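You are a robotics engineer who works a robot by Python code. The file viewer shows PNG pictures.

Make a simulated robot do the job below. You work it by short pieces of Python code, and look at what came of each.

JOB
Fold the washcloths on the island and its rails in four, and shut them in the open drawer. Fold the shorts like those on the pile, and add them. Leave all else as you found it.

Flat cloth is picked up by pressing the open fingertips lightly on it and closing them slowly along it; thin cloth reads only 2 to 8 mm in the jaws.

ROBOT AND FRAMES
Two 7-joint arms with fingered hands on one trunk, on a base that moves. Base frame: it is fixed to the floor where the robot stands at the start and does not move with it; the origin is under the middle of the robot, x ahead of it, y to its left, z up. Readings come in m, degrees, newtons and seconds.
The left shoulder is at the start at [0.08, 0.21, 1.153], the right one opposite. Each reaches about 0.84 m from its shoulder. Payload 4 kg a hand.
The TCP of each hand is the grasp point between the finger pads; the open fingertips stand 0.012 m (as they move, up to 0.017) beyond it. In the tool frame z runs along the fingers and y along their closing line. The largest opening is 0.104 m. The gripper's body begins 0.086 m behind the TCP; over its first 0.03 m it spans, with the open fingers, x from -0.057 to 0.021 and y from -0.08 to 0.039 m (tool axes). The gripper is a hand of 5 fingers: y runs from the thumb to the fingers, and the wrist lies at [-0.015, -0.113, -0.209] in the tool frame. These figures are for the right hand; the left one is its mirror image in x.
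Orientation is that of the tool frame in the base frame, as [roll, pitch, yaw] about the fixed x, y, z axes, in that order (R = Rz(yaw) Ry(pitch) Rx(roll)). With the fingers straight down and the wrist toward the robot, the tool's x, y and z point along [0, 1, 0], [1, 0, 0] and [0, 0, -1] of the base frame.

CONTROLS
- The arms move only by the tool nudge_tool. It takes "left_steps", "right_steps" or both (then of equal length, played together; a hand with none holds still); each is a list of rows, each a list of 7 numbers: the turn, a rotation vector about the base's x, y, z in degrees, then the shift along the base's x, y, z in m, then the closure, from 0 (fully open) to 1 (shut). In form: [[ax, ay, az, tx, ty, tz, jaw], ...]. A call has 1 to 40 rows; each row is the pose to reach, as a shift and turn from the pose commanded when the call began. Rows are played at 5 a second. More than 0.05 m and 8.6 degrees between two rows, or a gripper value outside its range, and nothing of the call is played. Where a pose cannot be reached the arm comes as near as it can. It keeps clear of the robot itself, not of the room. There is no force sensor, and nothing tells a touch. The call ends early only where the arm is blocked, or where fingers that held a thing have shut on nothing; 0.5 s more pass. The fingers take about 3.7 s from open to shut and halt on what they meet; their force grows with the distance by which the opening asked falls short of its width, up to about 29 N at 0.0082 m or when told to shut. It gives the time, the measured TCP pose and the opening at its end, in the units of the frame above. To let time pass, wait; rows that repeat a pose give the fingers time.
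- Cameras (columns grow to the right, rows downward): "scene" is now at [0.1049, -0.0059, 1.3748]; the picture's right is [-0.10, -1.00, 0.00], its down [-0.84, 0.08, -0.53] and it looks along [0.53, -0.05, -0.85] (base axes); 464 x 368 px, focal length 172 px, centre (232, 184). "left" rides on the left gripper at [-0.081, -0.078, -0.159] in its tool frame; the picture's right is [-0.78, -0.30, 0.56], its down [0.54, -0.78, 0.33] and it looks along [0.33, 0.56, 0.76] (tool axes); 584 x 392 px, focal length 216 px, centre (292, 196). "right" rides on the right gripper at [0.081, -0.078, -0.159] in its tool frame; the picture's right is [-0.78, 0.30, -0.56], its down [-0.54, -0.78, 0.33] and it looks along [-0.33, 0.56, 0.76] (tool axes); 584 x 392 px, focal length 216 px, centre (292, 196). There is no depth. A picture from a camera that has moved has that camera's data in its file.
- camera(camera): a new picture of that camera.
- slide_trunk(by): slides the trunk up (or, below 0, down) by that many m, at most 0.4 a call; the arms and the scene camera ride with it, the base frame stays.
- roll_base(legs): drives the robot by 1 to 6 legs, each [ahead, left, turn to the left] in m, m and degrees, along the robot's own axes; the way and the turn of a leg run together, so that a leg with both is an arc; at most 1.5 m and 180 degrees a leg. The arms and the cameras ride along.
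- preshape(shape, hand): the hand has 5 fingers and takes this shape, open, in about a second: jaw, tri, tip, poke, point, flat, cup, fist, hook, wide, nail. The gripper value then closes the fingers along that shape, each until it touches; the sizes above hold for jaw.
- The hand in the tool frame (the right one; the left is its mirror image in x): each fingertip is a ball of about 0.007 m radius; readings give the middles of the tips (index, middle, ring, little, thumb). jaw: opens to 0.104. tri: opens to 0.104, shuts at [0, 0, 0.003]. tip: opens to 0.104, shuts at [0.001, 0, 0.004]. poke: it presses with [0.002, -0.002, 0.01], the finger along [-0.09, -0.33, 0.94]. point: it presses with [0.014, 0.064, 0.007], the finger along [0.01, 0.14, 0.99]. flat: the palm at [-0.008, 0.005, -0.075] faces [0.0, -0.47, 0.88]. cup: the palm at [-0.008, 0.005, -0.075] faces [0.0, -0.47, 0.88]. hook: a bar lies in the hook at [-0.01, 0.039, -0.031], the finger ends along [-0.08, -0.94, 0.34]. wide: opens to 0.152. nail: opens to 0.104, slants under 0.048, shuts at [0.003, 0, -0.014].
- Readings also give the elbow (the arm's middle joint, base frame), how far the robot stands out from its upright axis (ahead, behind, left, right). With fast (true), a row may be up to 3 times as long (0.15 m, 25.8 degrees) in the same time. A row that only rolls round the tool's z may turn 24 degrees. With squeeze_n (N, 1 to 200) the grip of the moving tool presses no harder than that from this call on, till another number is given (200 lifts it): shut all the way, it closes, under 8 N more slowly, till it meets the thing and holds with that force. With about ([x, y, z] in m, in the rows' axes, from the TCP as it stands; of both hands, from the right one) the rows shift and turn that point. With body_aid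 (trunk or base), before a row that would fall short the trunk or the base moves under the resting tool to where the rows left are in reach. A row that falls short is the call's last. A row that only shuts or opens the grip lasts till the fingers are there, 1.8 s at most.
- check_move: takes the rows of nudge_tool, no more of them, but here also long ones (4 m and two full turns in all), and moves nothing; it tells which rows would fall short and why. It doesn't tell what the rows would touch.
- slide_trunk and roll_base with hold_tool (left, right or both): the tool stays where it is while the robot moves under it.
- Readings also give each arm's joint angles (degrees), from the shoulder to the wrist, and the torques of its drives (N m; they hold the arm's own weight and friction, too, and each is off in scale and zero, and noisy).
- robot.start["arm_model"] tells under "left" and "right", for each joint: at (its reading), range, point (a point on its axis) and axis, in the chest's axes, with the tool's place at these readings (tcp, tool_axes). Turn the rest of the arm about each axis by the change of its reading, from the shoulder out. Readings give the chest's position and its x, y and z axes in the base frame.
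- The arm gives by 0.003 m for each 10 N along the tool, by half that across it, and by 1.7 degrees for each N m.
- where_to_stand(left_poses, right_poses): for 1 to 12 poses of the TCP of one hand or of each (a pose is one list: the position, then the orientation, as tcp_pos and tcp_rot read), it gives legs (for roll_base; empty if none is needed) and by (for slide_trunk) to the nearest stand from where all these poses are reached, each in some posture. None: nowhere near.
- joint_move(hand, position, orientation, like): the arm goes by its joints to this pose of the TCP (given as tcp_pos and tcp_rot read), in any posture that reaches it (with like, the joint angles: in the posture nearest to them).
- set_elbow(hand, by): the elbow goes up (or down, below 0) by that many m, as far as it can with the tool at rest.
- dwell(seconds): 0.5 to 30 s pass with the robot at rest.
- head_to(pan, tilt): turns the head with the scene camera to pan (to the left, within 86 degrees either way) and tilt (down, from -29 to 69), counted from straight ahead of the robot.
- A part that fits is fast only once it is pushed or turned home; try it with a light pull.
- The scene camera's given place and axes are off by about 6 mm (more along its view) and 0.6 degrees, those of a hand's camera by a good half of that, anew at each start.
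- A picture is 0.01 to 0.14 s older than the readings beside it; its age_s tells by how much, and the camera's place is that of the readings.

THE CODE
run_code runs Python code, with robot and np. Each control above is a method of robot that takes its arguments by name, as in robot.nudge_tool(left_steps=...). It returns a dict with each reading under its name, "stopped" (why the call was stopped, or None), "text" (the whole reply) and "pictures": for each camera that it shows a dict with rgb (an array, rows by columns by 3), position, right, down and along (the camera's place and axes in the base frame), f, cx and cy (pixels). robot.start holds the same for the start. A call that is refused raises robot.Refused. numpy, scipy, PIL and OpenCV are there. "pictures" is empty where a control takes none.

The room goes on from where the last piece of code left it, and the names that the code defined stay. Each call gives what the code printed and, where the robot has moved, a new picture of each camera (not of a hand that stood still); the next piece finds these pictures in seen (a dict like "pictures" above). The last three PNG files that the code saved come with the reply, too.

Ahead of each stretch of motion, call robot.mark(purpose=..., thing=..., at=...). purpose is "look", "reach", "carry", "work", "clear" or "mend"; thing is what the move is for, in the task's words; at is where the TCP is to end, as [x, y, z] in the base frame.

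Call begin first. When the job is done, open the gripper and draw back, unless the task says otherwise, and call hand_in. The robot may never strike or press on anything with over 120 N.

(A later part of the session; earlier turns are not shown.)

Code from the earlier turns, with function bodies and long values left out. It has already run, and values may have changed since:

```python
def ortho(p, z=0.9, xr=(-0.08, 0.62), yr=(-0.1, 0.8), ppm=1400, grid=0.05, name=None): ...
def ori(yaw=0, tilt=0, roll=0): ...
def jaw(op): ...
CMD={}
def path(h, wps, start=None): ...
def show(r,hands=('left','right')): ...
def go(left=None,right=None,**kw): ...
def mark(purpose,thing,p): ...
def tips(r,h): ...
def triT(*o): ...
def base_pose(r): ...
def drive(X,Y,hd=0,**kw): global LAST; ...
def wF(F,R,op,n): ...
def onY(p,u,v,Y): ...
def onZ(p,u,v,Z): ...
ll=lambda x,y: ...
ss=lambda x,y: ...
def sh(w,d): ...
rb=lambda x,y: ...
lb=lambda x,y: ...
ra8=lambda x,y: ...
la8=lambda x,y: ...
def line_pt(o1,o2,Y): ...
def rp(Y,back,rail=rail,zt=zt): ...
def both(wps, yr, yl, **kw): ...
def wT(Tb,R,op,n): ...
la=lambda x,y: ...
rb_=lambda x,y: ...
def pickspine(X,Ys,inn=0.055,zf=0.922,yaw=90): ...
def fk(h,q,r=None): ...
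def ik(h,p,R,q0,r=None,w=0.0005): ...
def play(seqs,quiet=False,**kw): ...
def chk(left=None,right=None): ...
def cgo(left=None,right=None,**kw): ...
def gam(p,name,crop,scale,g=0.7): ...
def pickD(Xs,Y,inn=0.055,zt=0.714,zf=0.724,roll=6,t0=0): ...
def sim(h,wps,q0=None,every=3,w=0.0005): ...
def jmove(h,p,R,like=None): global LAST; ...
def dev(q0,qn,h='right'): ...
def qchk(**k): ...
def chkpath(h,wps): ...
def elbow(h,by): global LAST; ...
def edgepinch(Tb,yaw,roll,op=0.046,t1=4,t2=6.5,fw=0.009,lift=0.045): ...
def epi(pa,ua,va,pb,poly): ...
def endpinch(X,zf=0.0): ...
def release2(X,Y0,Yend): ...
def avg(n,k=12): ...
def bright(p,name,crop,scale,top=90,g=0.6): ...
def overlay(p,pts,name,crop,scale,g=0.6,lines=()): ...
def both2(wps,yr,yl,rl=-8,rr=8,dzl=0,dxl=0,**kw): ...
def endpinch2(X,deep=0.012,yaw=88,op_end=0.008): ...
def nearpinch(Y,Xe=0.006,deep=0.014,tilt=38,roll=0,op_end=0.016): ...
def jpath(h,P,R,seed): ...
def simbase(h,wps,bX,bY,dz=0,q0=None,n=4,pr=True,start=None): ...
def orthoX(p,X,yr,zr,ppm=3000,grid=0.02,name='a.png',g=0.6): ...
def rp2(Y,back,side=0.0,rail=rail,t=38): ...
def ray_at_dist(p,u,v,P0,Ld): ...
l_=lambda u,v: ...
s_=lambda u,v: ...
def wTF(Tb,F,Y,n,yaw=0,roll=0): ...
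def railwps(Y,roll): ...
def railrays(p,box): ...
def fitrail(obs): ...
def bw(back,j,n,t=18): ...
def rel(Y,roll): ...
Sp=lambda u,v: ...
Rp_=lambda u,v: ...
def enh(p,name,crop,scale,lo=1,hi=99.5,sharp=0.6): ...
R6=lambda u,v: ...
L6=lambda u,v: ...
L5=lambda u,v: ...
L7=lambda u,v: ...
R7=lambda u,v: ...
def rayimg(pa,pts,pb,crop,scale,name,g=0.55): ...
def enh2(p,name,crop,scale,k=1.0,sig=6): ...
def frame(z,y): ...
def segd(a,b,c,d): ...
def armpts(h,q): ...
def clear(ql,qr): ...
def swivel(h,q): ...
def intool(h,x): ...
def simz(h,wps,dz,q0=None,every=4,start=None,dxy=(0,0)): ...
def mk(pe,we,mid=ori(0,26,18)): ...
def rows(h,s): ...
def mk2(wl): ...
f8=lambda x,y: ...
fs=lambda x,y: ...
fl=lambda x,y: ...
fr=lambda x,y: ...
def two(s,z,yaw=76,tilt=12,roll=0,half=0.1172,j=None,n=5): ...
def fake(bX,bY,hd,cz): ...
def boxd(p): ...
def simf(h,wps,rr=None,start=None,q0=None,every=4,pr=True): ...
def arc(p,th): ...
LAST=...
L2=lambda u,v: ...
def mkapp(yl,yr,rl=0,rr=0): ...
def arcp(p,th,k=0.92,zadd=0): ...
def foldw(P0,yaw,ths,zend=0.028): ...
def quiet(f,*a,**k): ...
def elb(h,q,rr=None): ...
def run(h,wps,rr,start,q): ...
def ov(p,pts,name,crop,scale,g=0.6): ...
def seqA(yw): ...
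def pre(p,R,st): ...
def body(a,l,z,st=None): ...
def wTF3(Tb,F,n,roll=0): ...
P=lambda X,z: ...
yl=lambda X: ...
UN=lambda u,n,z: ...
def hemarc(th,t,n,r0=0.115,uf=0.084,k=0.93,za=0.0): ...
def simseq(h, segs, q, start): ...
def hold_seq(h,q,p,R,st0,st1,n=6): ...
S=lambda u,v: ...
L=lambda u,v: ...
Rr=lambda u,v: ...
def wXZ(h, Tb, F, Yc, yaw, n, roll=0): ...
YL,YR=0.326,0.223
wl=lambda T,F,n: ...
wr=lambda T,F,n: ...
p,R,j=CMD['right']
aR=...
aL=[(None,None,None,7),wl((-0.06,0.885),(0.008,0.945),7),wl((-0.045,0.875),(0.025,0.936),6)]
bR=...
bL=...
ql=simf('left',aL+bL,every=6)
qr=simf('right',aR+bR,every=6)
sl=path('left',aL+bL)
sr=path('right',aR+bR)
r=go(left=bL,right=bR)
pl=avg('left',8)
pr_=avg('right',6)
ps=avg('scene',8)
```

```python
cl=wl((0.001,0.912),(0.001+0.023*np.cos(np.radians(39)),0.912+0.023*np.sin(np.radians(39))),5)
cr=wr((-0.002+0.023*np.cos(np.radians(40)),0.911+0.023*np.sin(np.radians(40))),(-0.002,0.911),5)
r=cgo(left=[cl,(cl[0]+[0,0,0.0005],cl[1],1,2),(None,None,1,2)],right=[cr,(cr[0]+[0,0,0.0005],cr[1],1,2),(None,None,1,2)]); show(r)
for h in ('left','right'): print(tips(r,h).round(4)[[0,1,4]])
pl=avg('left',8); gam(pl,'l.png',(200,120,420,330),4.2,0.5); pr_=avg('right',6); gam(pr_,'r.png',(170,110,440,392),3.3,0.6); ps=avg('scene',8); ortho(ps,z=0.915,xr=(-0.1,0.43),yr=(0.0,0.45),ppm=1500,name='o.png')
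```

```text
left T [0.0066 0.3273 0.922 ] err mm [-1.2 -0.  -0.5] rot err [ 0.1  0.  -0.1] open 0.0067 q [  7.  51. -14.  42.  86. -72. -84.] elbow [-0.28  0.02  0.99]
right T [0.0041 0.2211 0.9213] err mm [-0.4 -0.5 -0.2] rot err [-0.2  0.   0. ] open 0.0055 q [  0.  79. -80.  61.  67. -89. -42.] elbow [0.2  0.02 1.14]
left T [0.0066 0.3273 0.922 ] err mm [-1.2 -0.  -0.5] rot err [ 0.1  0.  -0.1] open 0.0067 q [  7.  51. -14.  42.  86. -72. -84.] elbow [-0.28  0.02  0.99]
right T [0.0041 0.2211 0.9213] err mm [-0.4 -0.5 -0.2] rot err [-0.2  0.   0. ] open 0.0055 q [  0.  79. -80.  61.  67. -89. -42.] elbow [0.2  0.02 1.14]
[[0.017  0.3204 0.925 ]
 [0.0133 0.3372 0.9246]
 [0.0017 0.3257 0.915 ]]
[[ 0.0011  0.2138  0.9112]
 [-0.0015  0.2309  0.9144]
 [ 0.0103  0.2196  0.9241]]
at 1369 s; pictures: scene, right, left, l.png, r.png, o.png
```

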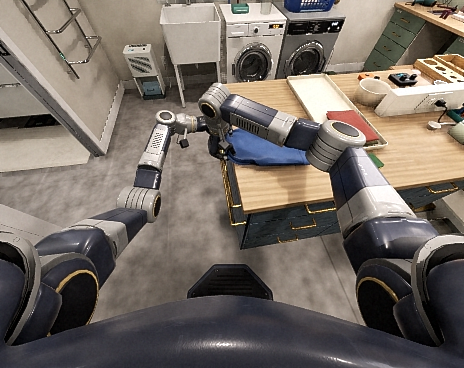

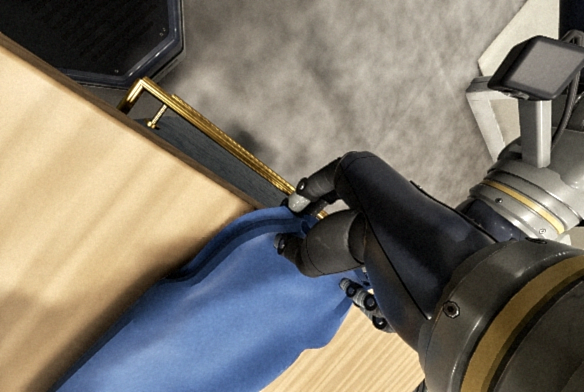

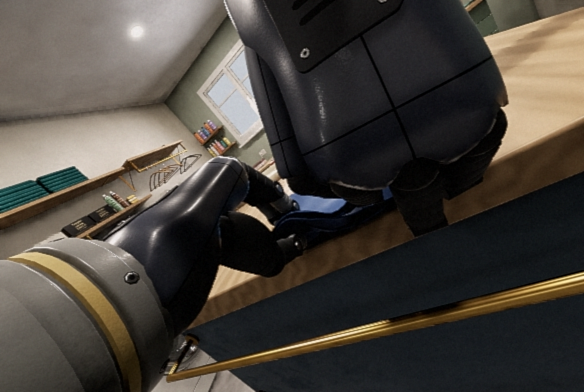

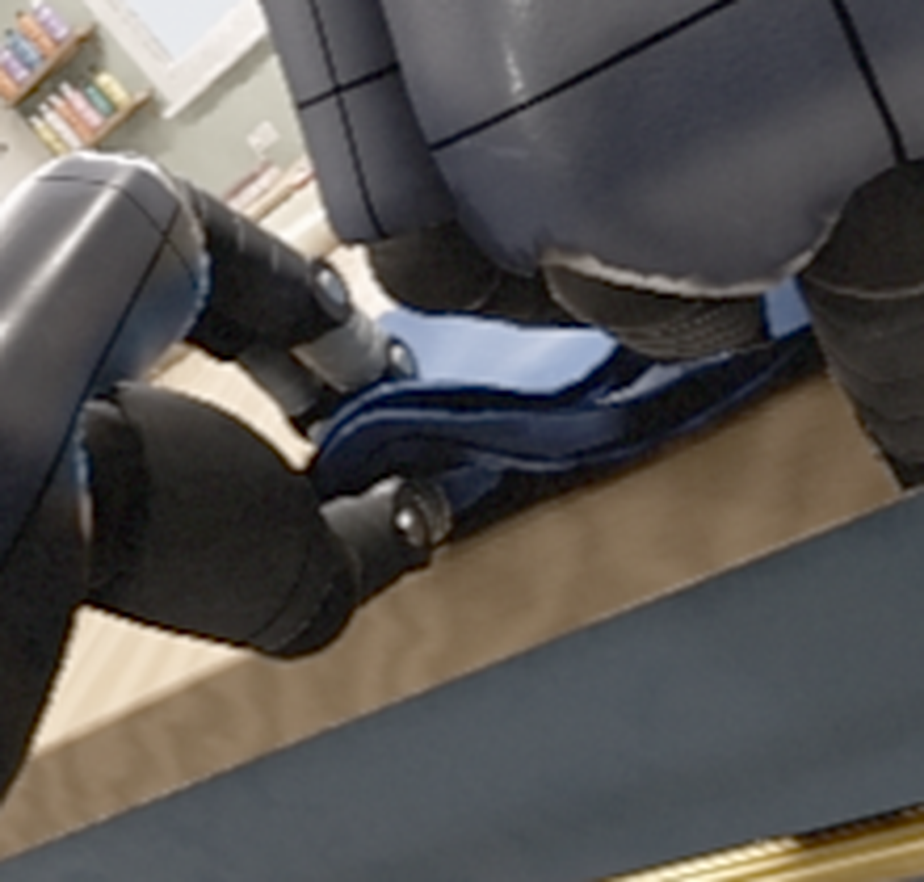

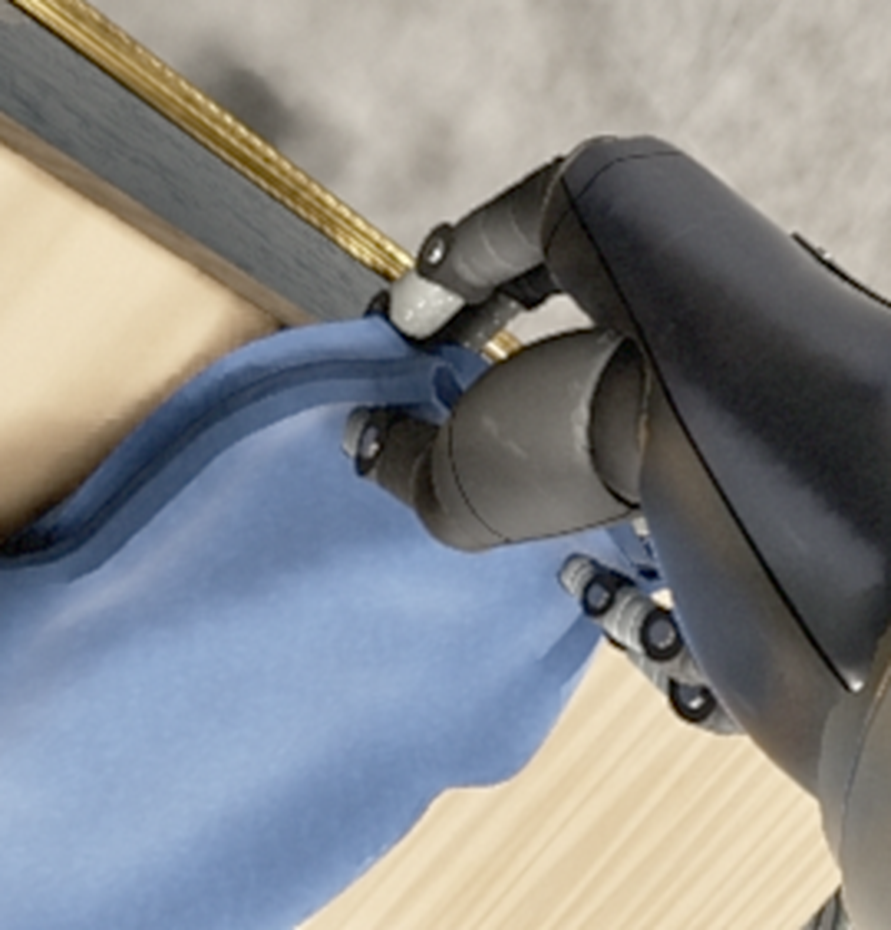

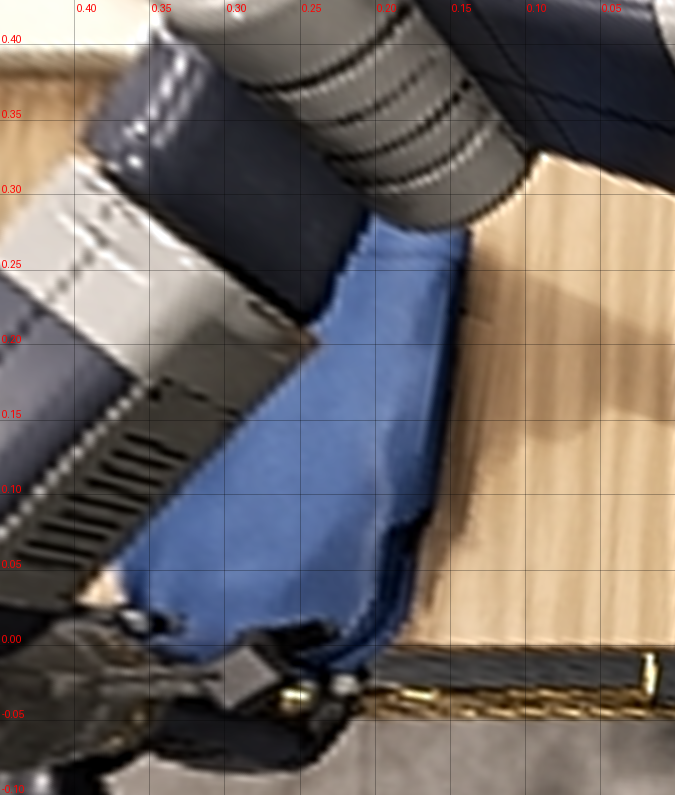

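```python
uu=np.array([0.9936,-0.113,0]);nn=np.array([0.113,0.9936,0])
bp=base_pose(LAST); D=0.172; S1=(bp[0],bp[1],bp[2],1.195); S2=(bp[0]+D*uu[0],bp[1]+D*uu[1]+0.004,bp[2],1.195)
upL=[(UN(-0.024,0.326,0.955),ori(7,30,0),1,4),(UN(0.0,0.326,0.992),ori(9,8,2),1,5)]
upR=[(UN(-0.016,0.220,0.953),ori(175,-30,-12),1,4),(UN(0.006,0.220,0.99),ori(175,-6,-12),1,5)]
dnL=[(UN(0.182,0.327,0.968),ori(10,-8,4),1,4),(UN(0.186,0.326,0.946),ori(11,-16,6),1,4)]
dnR=[(UN(0.186,0.221,0.966),ori(173,14,-12),1,4),(UN(0.189,0.220,0.943),ori(172,28,-12),1,4)]
ql=simseq('left',[(S1,upL),(S2,dnL)],np.array(LAST['left_joint angles']),CMD['left']); qr=simseq('right',[(S1,upR),(S2,dnR)],np.array(LAST['right_joint angles']),CMD['right'])
print(clear(ql,qr)); print(clear(quiet(simf,'left',upL),quiet(simf,'right',upR))); print(chk(upL,upR))
```

```text
left (np.float64(-0.08877100950767684), np.float64(-0.3110717567877032), np.float64(80.5), 1.195) err 0.0 clr 0.243
    [0.013 0.327 0.955] [  7.  55. -19.  46.  78. -73. -71.] [ 0.31  0.24 -0.18]
    [0.037 0.324 0.992] [  1.  69. -30.  45.  62. -77. -49.] [ 0.35  0.22 -0.12]
left (np.float64(0.08212819049232316), np.float64(-0.3265077567877032), np.float64(80.5), 1.195) err 0.0 clr 0.196
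    [0.218 0.304 0.968] [ -6.  76. -37.  34.  55. -80. -45.] [ 0.36  0.19 -0.09]
    [0.222 0.303 0.946] [-12.  79. -41.  26.  51. -79. -44.] [ 0.37  0.16 -0.07]
right (np.float64(-0.08877100950767684), np.float64(-0.3110717567877032), np.float64(80.5), 1.195) err 0.0 clr 0.199
    [0.009 0.22  0.953] [  7.  79. -75.  67.  71. -88. -44.] [ 0.37 -0.26 -0.06]
    [0.031 0.218 0.99 ] [ 22.  73. -63.  76.  82. -82. -52.] [ 0.33 -0.33 -0.1 ]
right (np.float64(0.08212819049232316), np.float64(-0.3265077567877032), np.float64(80.5), 1.195) err 0.0 clr 0.127
    [0.21  0.199 0.966] [ 31.  58. -57.  78.  89. -74. -64.] [ 0.28 -0.35 -0.17]
    [0.213 0.197 0.943] [ 34.  48. -53.  75.  96. -72. -76.] [ 0.25 -0.34 -0.21]
[[0.42 0.43 0.32 0.36]
 [0.48 0.29 0.24 0.29]
 [0.51 0.26 0.11 0.26]
 [0.44 0.21 0.14 0.2 ]]
[[0.42 0.41 0.33 0.34]
 [0.52 0.26 0.22 0.27]
 [0.45 0.24 0.11 0.25]
 [0.43 0.19 0.13 0.18]]
True
at 1369 s; pictures: scene
```

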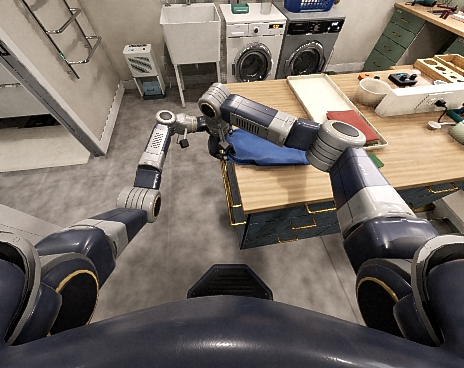

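```python
mark('work','shorts',UN(0.187,0.273,0.945))
r=go(left=upL,right=upR); show(r)
pl=avg('left',6); gam(pl,'l.png',(200,100,520,392),3,0.55); pr_=avg('right',6); gam(pr_,'r.png',(60,60,440,392),2.5,0.6)
```

```text
left T [0.0364 0.3242 0.9918] err mm [-0.5  0.3 -0.2] rot err [0.1 0.1 0. ] open 0.0065 q [  2.  69. -31.  47.  63. -77. -49.] elbow [-0.26  0.07  1.07]
right T [0.0308 0.218  0.9896] err mm [ 0.   0.1 -0.4] rot err [-0.  -0.2 -0. ] open 0.005 q [ 22.  73. -63.  76.  82. -82. -52.] elbow [ 0.3  -0.04  1.1 ]
left T [0.0364 0.3242 0.9918] err mm [-0.5  0.3 -0.2] rot err [0.1 0.1 0. ] open 0.0065 q [  2.  69. -31.  47.  63. -77. -49.] elbow [-0.26  0.07  1.07]
right T [0.0308 0.218  0.9896] err mm [ 0.   0.1 -0.4] rot err [-0.  -0.2 -0. ] open 0.005 q [ 22.  73. -63.  76.  82. -82. -52.] elbow [ 0.3  -0.04  1.1 ]
at 1372 s; pictures: scene, right, left, l.png, r.png
```

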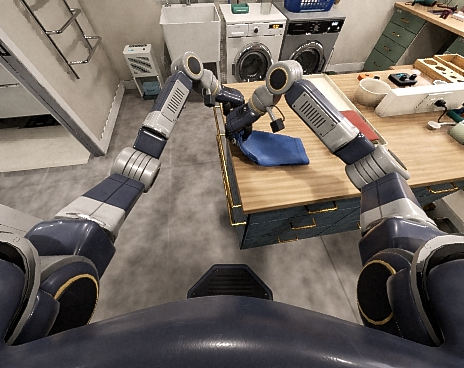

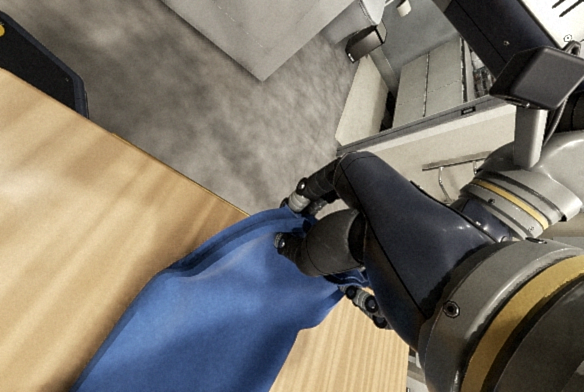

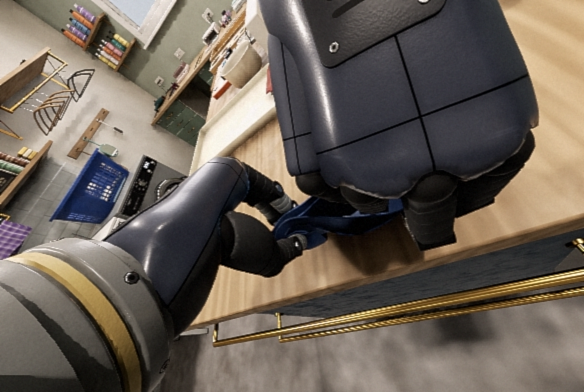

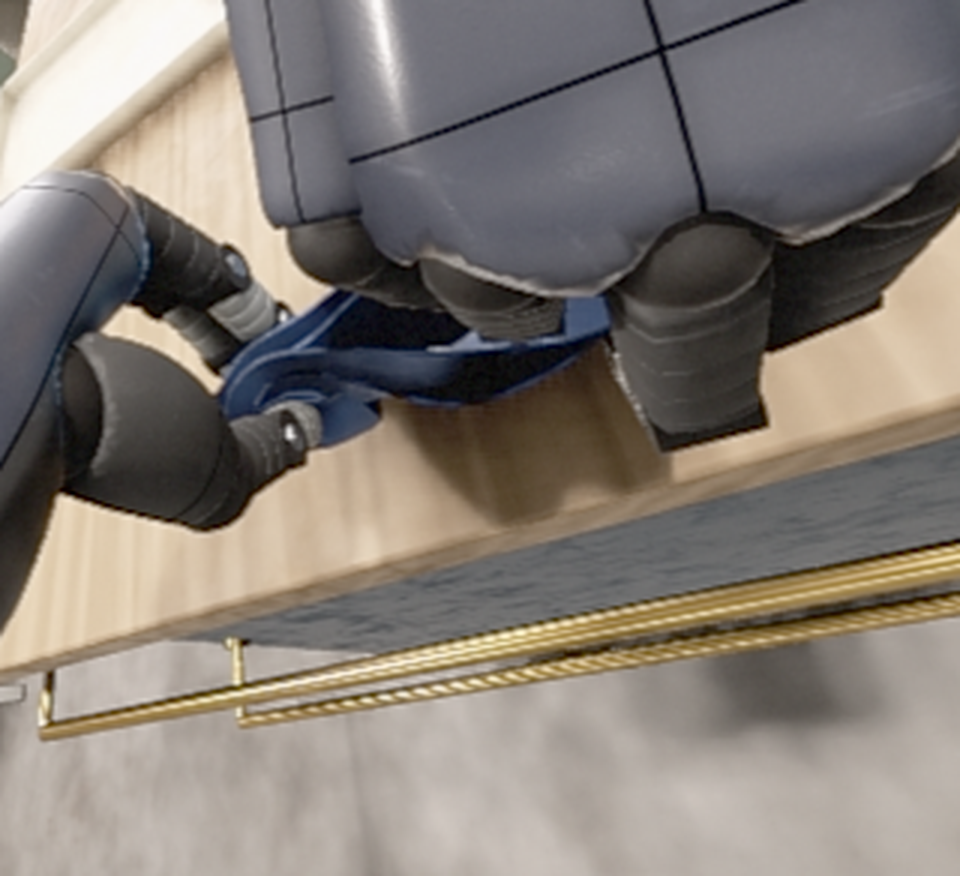

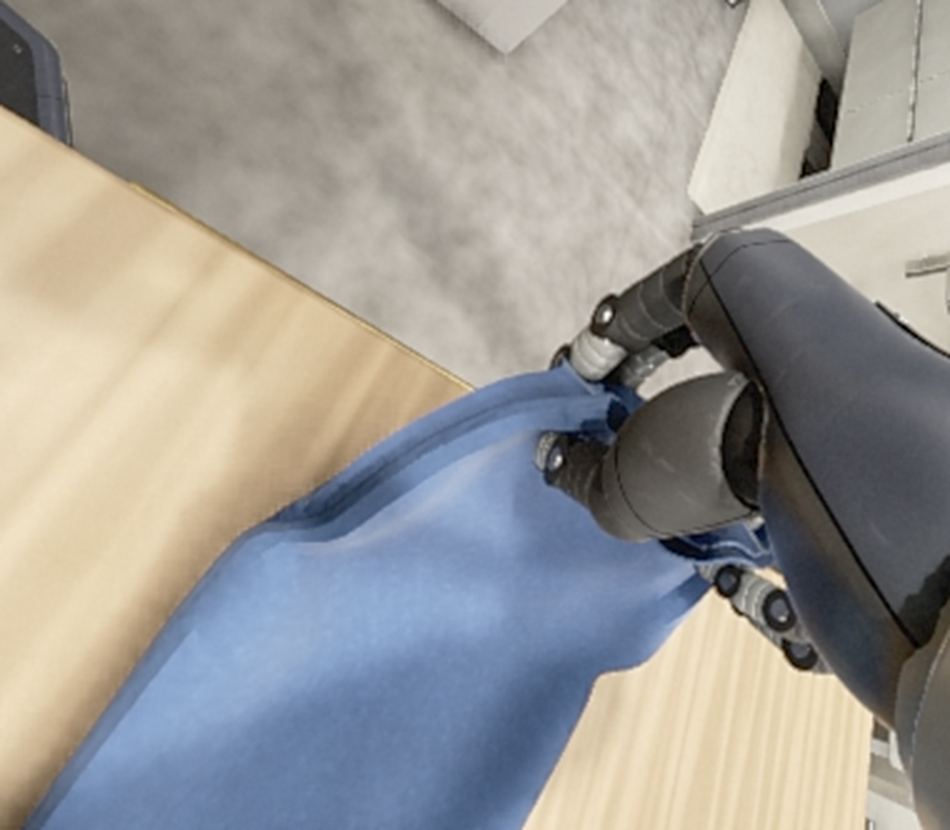

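```python
drive(*S2[:3])
for h in ('left','right'): CMD[h]=(CMD[h][0],CMD[h][1],1.0)
show(LAST)
pl=avg('left',6); gam(pl,'l.png',(200,100,520,392),3,0.55); pr_=avg('right',6); gam(pr_,'r.png',(60,60,440,392),2.5,0.6); ps=avg('scene',8); gam(ps,'s.png',(160,80,310,200),6.2,0.7)
```

```text
base [ 0.082 -0.33  80.4  ] None
left T [0.2108 0.3081 0.9922] err mm [0. 0. 0.] rot err [0. 0. 0.] open 0.0065 q [  2.  69. -31.  47.  63. -77. -49.] elbow [-0.08  0.06  1.07]
right T [0.2046 0.2014 0.9898] err mm [0. 0. 0.] rot err [0. 0. 0.] open 0.005 q [ 22.  72. -63.  76.  82. -82. -52.] elbow [ 0.47 -0.05  1.1 ]
at 1374 s; pictures: scene, right, left, l.png, r.png, s.png
```

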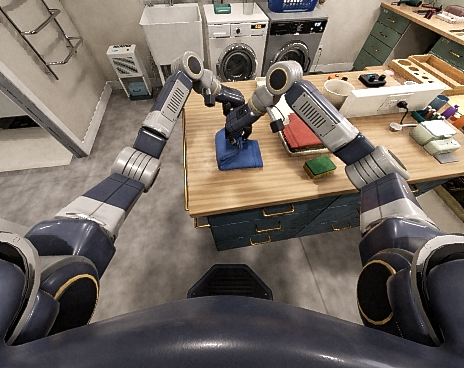

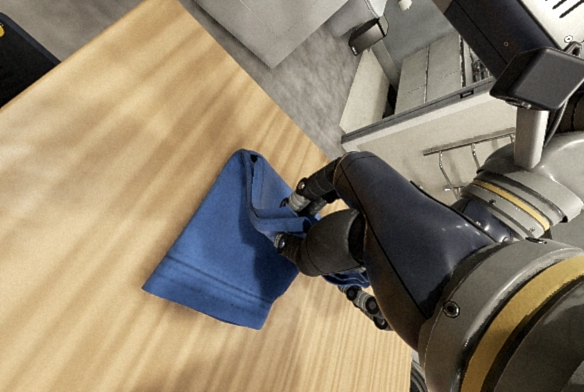

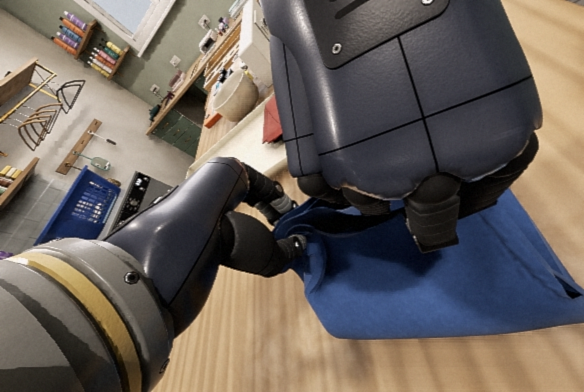

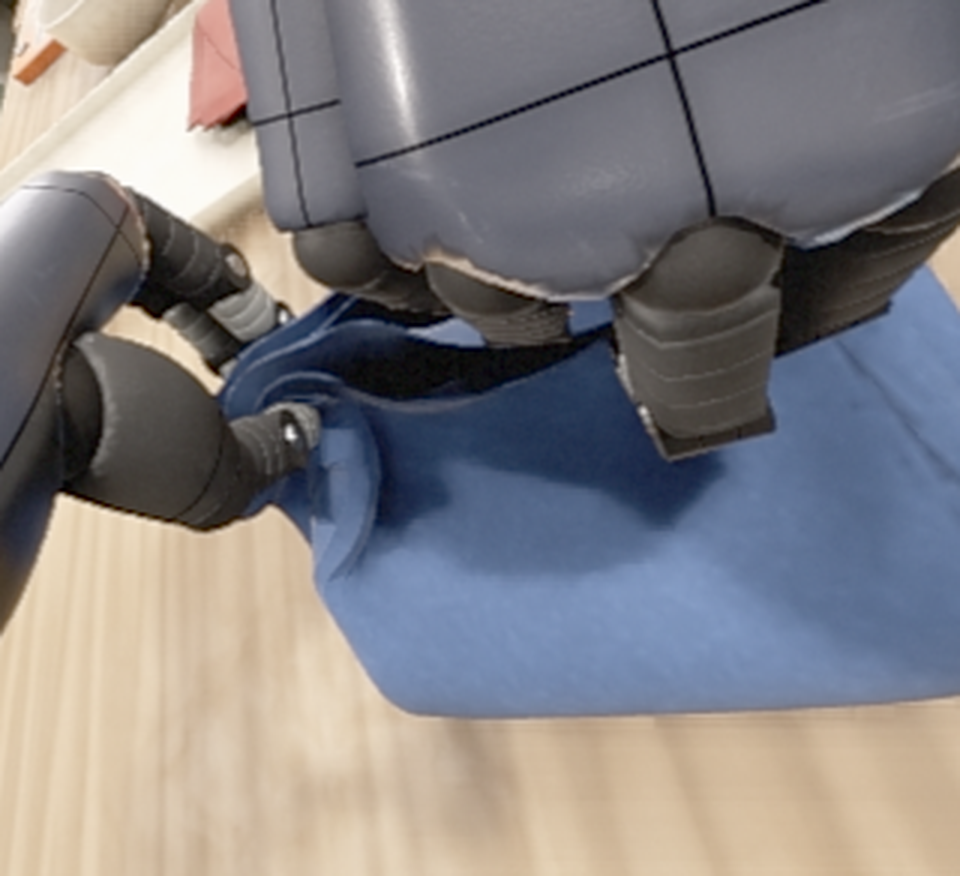

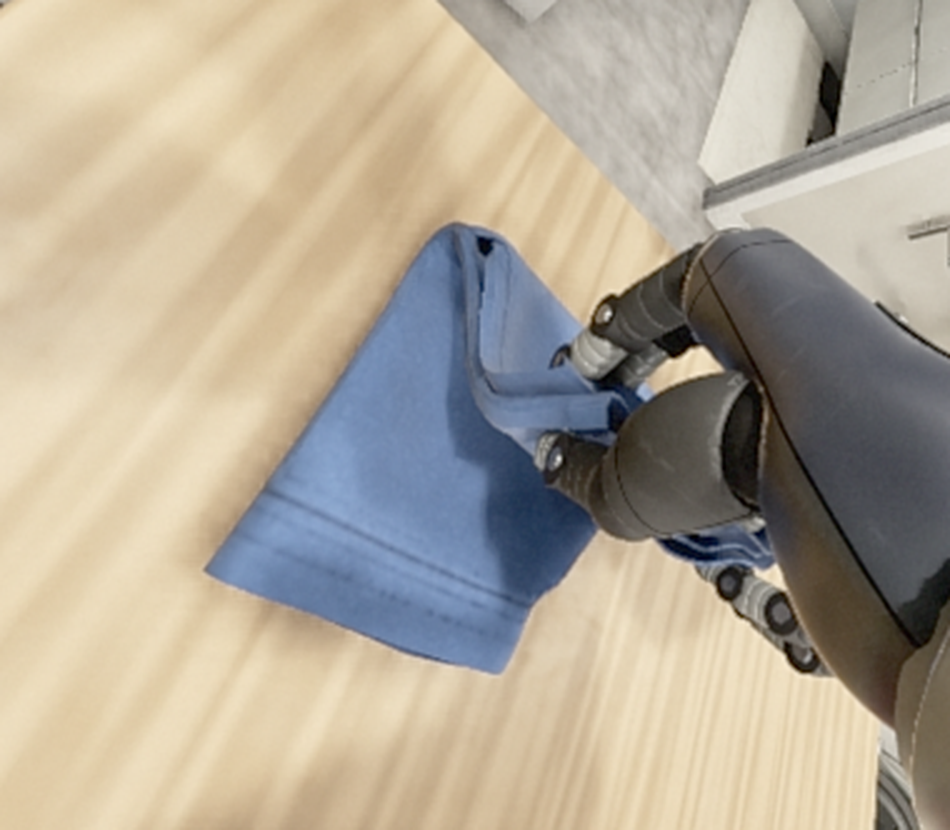

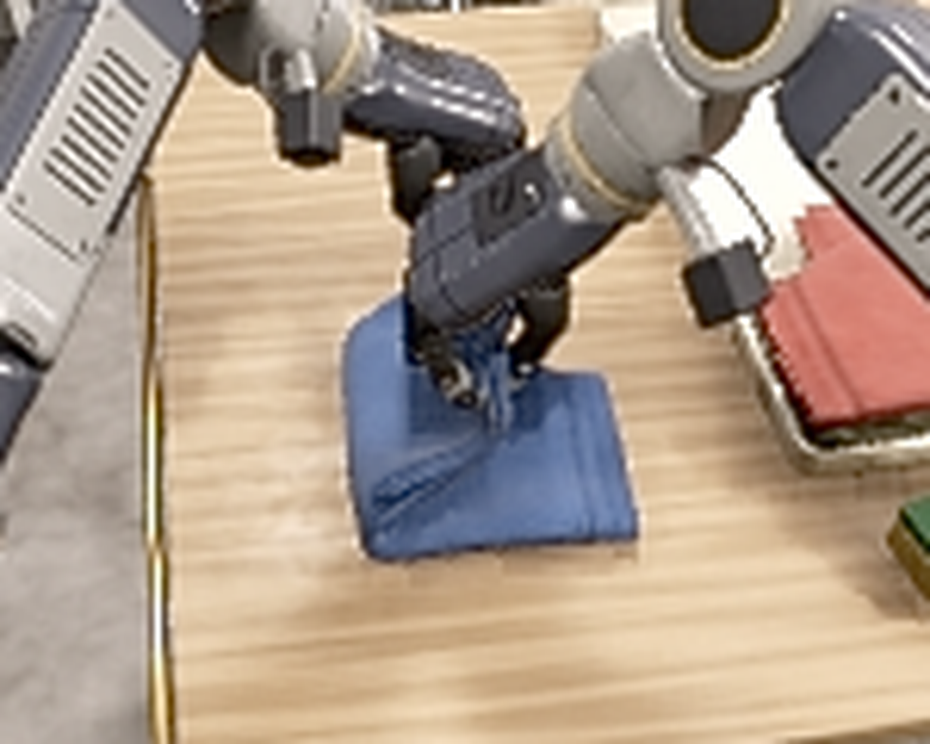

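```python
L=lambda u,v:(pl,200+u/3,100+v/3); Rr=lambda u,v:(pr_,60+u/2.5,60+v/2.5); S=lambda u,v:(ps,160+u/6.2,80+v/6.2)
for nm,a,b in [('band fold',Rr(205,570),S(638,535)),('band outer',Rr(500,673),S(607,374)),('cross fold inner',Rr(455,224),S(370,553))]:
    x,e=triT(a,b); print(nm,x,e,'u,n',(x@uu).round(3),(x@nn).round(3))
for o in [L(410,712),L(700,712),L(955,693),L(320,580)]:
    x=onZ(*o,0.915); print('fold',x.round(3),(x@uu).round(3),(x@nn).round(3))
for h in ('left','right'): x=CMD[h][0]; print(h,(x@uu).round(3),(x@nn).round(3))
```

```text
band fold [0.277 0.132 0.926] [0.0033, 0.0033] u,n 0.26 0.162
band outer [0.283 0.246 0.94 ] [0.0025, 0.0025] u,n 0.253 0.276
cross fold inner [0.119 0.149 0.921] [0.0009, 0.0009] u,n 0.101 0.161
fold [0.136 0.326 0.915] 0.098 0.339
fold [0.127 0.244 0.915] 0.099 0.257
fold [0.125 0.194 0.915] 0.102 0.207
fold [0.181 0.354 0.915] 0.14 0.372
left 0.175 0.33
right 0.181 0.223
at 1374 s; pictures: none, as the robot has not moved
```

```python
dnL=[(UN(0.178,0.329,0.968),ori(6,-8,3),1,4),(UN(0.180,0.329,0.944),ori(3,-17,5),1,4)]
dnR=[(UN(0.183,0.222,0.965),ori(173,14,-12),1,4),(UN(0.184,0.221,0.941),ori(172,28,-12),1,4)]
ql=simf('left',dnL); qr=simf('right',dnR); print(clear(ql,qr).min())
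r=cgo(left=dnL,right=dnR); show(r)
pl=avg('left',6); gam(pl,'l.png',(200,100,584,392),2.5,0.55); pr_=avg('right',6); gam(pr_,'r.png',(60,60,440,392),2.5,0.6); ps=avg('scene',8); gam(ps,'s.png',(160,80,310,200),6.2,0.7)
```

```text
3 [0.21 0.31 0.97] [ -6.  77. -37.  30.  58. -81. -51.] 0.0 elb(chest) [ 0.37  0.19 -0.08] clr 0.219
7 [0.22 0.31 0.94] [-12.  81. -41.  19.  55. -80. -55.] 0.0 elb(chest) [ 0.37  0.16 -0.06] clr 0.235
left min arm-to-island 0.198 row 0 ikerr 0.0
3 [0.21 0.2  0.96] [ 30.  58. -58.  78.  88. -74. -63.] 0.0 elb(chest) [ 0.29 -0.35 -0.17] clr 0.161
7 [0.21 0.2  0.94] [ 33.  48. -54.  74.  96. -71. -76.] 0.0 elb(chest) [ 0.25 -0.34 -0.21] clr 0.126
right min arm-to-island 0.126 row 7 ikerr 0.0
0.11
left T [0.2156 0.3059 0.9443] err mm [-0.5 -0.6  0.3] rot err [-0.2 -0.3  0. ] open 0.0065 q [-12.  80. -41.  22.  54. -81. -54.] elbow [-0.02  0.06  1.13]
right T [0.2081 0.199  0.9414] err mm [0.3 0.2 0.4] rot err [ 0.2 -0.3 -0.4] open 0.0047 q [ 34.  48. -54.  75.  96. -70. -76.] elbow [ 0.46 -0.14  0.98]
left T [0.2156 0.3059 0.9443] err mm [-0.5 -0.6  0.3] rot err [-0.2 -0.3  0. ] open 0.0065 q [-12.  80. -41.  22.  54. -81. -54.] elbow [-0.02  0.06  1.13]
right T [0.2081 0.199  0.9414] err mm [0.3 0.2 0.4] rot err [ 0.2 -0.3 -0.4] open 0.0047 q [ 34.  48. -54.  75.  96. -70. -76.] elbow [ 0.46 -0.14  0.98]
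at 1377 s; pictures: scene, right, left, l.png, r.png, s.png
```

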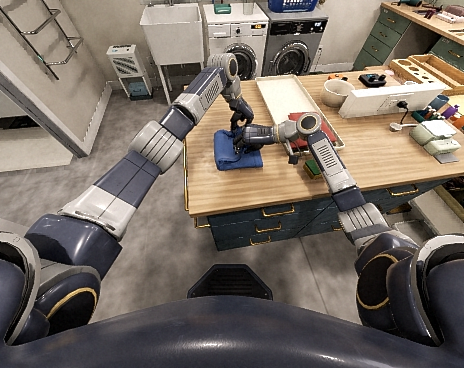

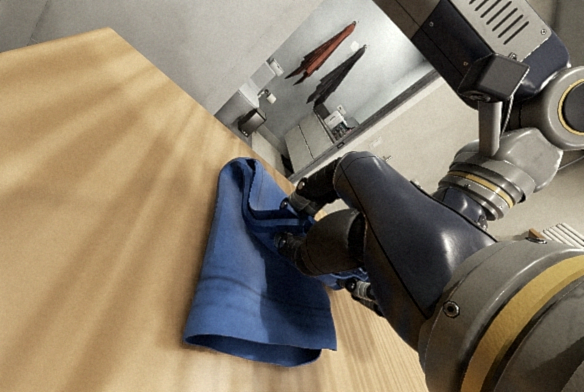

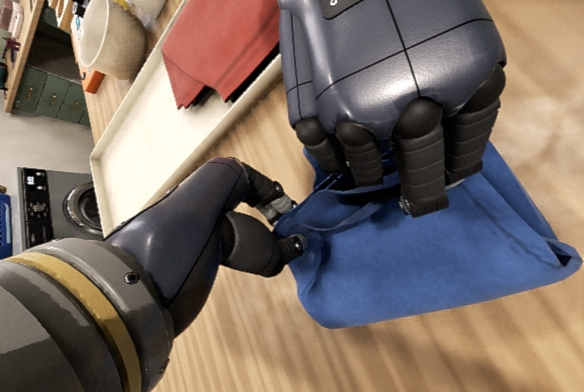

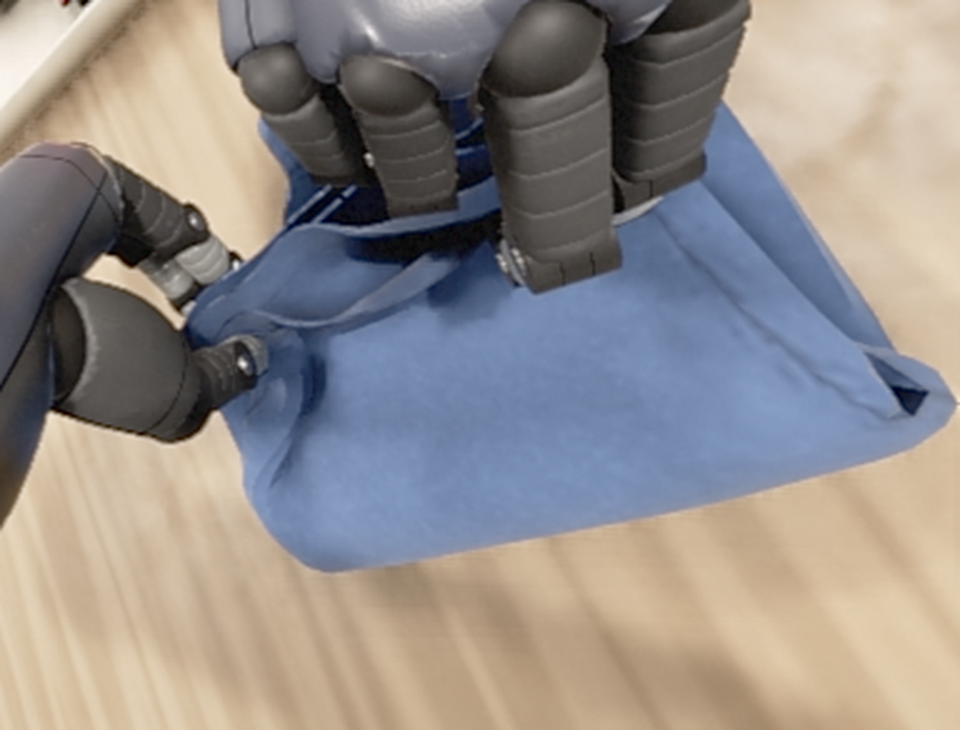

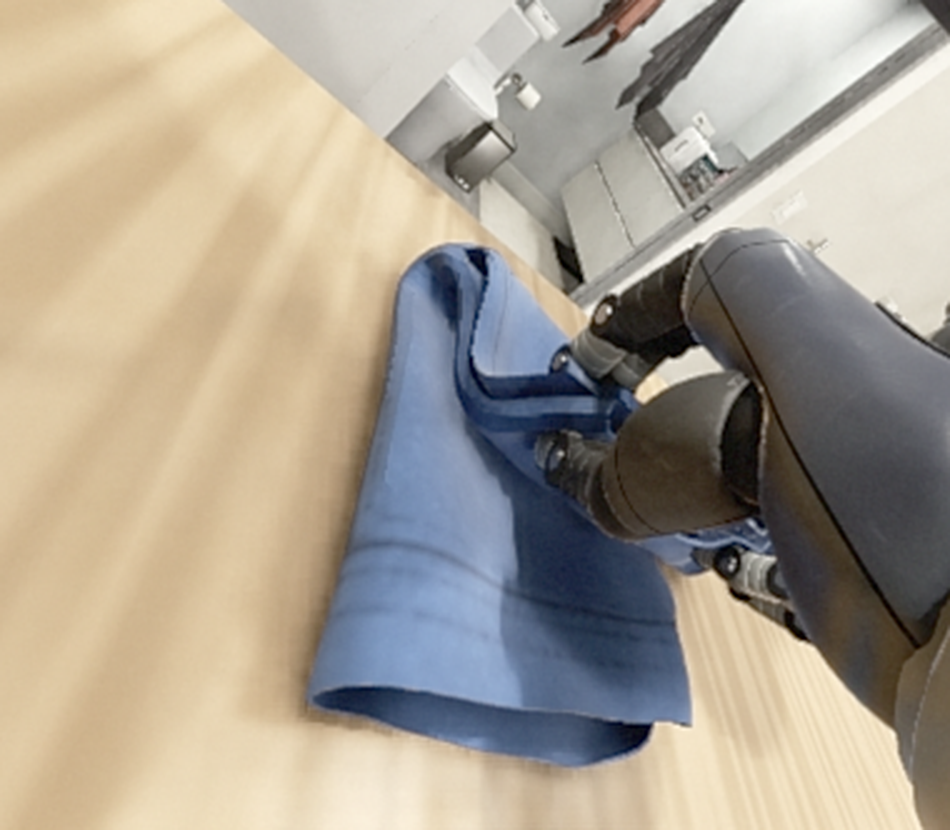

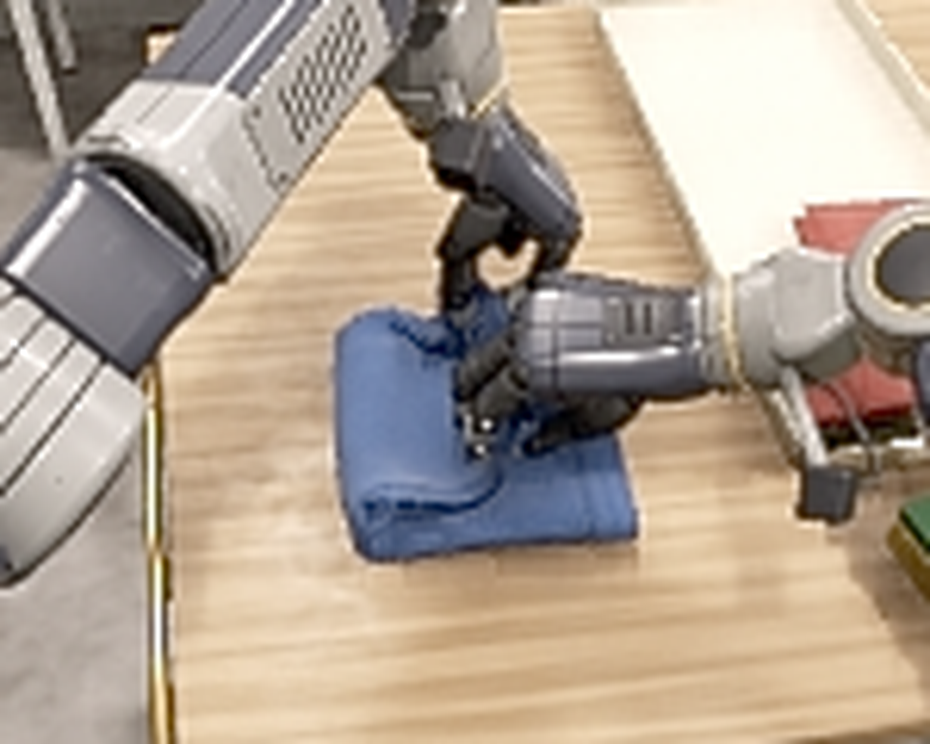

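```python
tl=tips(r,'left')[4]; fr=tips(r,'right')[:2].mean(0); print(tl.round(3),fr.round(3))
wL=[wT(tl+[0.001,0,-0.001],ori(5,-14,6),0.018,3),wT(tl+[0.006,0.003,-0.005],ori(8,-10,7),0.032,3),wT((0.226,0.322,0.937),ori(12,-5,9),0.036,3),wT((0.238,0.340,0.936),ori(16,0,11),0.036,3),wT((0.238,0.342,0.965),ori(16,4,11),0.04,3),((0.2,0.325,1.02),ori(12,10,6),jaw(0.06),4)]
wR=[wF(fr+[0,0,0.001],ori(172,18,-12),0.02,3),wF(fr+[0.003,0,-0.001],ori(172,2,-12),0.04,3),wF((0.22,0.197,0.942),ori(172,-8,-12),0.045,3),wF((0.238,0.195,0.945),ori(172,-8,-12),0.045,3),wF((0.238,0.193,0.972),ori(172,-8,-12),0.05,3),((0.25,0.17,1.03),ori(168,-6,-12),jaw(0.06),4)]
ql=simf('left',wL); qr=simf('right',wR); print(clear(ql,qr).min(),chk(wL,wR))
```

```text
[0.206 0.305 0.946] [0.198 0.201 0.942]
3 [0.23 0.31 0.94] [-10.  77. -40.  27.  54. -78. -51.] 0.0 elb(chest) [ 0.36  0.17 -0.08] clr 0.216
7 [0.25 0.32 0.94] [-10.  75. -39.  28.  53. -70. -47.] 0.0 elb(chest) [ 0.36  0.17 -0.09] clr 0.206
11 [0.26 0.35 0.94] [-10.  74. -38.  27.  53. -61. -45.] 0.0 elb(chest) [ 0.36  0.17 -0.1 ] clr 0.201
15 [0.25 0.35 0.98] [ -6.  74. -35.  36.  56. -65. -45.] 0.0 elb(chest) [ 0.36  0.19 -0.1 ] clr 0.201
18 [0.2  0.32 1.02] [  4.  70. -31.  50.  62. -75. -46.] 0.0 elb(chest) [ 0.35  0.24 -0.12] clr 0.199
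left min arm-to-island 0.198 row 17 ikerr 0.0
3 [0.22 0.2  0.94] [ 32.  56. -59.  78.  86. -73. -65.] 0.0 elb(chest) [ 0.27 -0.35 -0.18] clr 0.152
7 [0.24 0.19 0.95] [ 29.  65. -64.  79.  79. -79. -55.] 0.0 elb(chest) [ 0.3  -0.36 -0.13] clr 0.184
11 [0.27 0.19 0.95] [ 31.  67. -65.  79.  78. -82. -56.] 0.0 elb(chest) [ 0.3  -0.37 -0.12] clr 0.193
15 [0.27 0.18 0.99] [ 31.  71. -62.  81.  81. -86. -52.] 0.0 elb(chest) [ 0.31 -0.37 -0.11] clr 0.207
18 [0.25 0.17 1.03] [ 31.  74. -60.  86.  82. -87. -43.] 0.0 elb(chest) [ 0.31 -0.37 -0.09] clr 0.217
right min arm-to-island 0.131 row 0 ikerr 0.0
0.16 True
at 1377 s; pictures: scene
```

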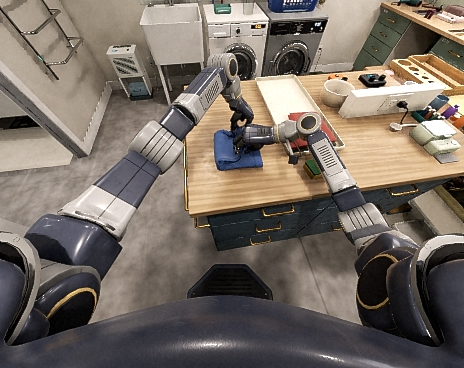

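```python
mark('clear','shorts',(0.225,0.25,1.025))
r=go(left=wL,right=wR); show(r)
pl=avg('left',8); gam(pl,'l.png',(220,120,584,392),2.6,0.6); pr_=avg('right',8); gam(pr_,'r.png',(80,100,400,392),3,0.6); ps=avg('scene',10); gam(ps,'s.png',(180,100,290,190),8.5,0.7)
```

```text
left T [0.1988 0.3246 1.0204] err mm [-1.2 -0.4  0.4] rot err [-0.1 -0.1  0. ] open 0.059 q [  4.  70. -32.  51.  62. -75. -46.] elbow [-0.1   0.06  1.08]
right T [0.2499 0.1701 1.0298] err mm [-0.1  0.1 -0.2] rot err [-0.1 -0.   0. ] open 0.0585 q [ 31.  74. -60.  87.  82. -88. -43.] elbow [ 0.5  -0.08  1.1 ]
left T [0.1988 0.3246 1.0204] err mm [-1.2 -0.4  0.4] rot err [-0.1 -0.1  0. ] open 0.059 q [  4.  70. -32.  51.  62. -75. -46.] elbow [-0.1   0.06  1.08]
right T [0.2499 0.1701 1.0298] err mm [-0.1  0.1 -0.2] rot err [-0.1 -0.   0. ] open 0.0585 q [ 31.  74. -60.  87.  82. -88. -43.] elbow [ 0.5  -0.08  1.1 ]
at 1382 s; pictures: scene, right, left, l.png, r.png, s.png
```

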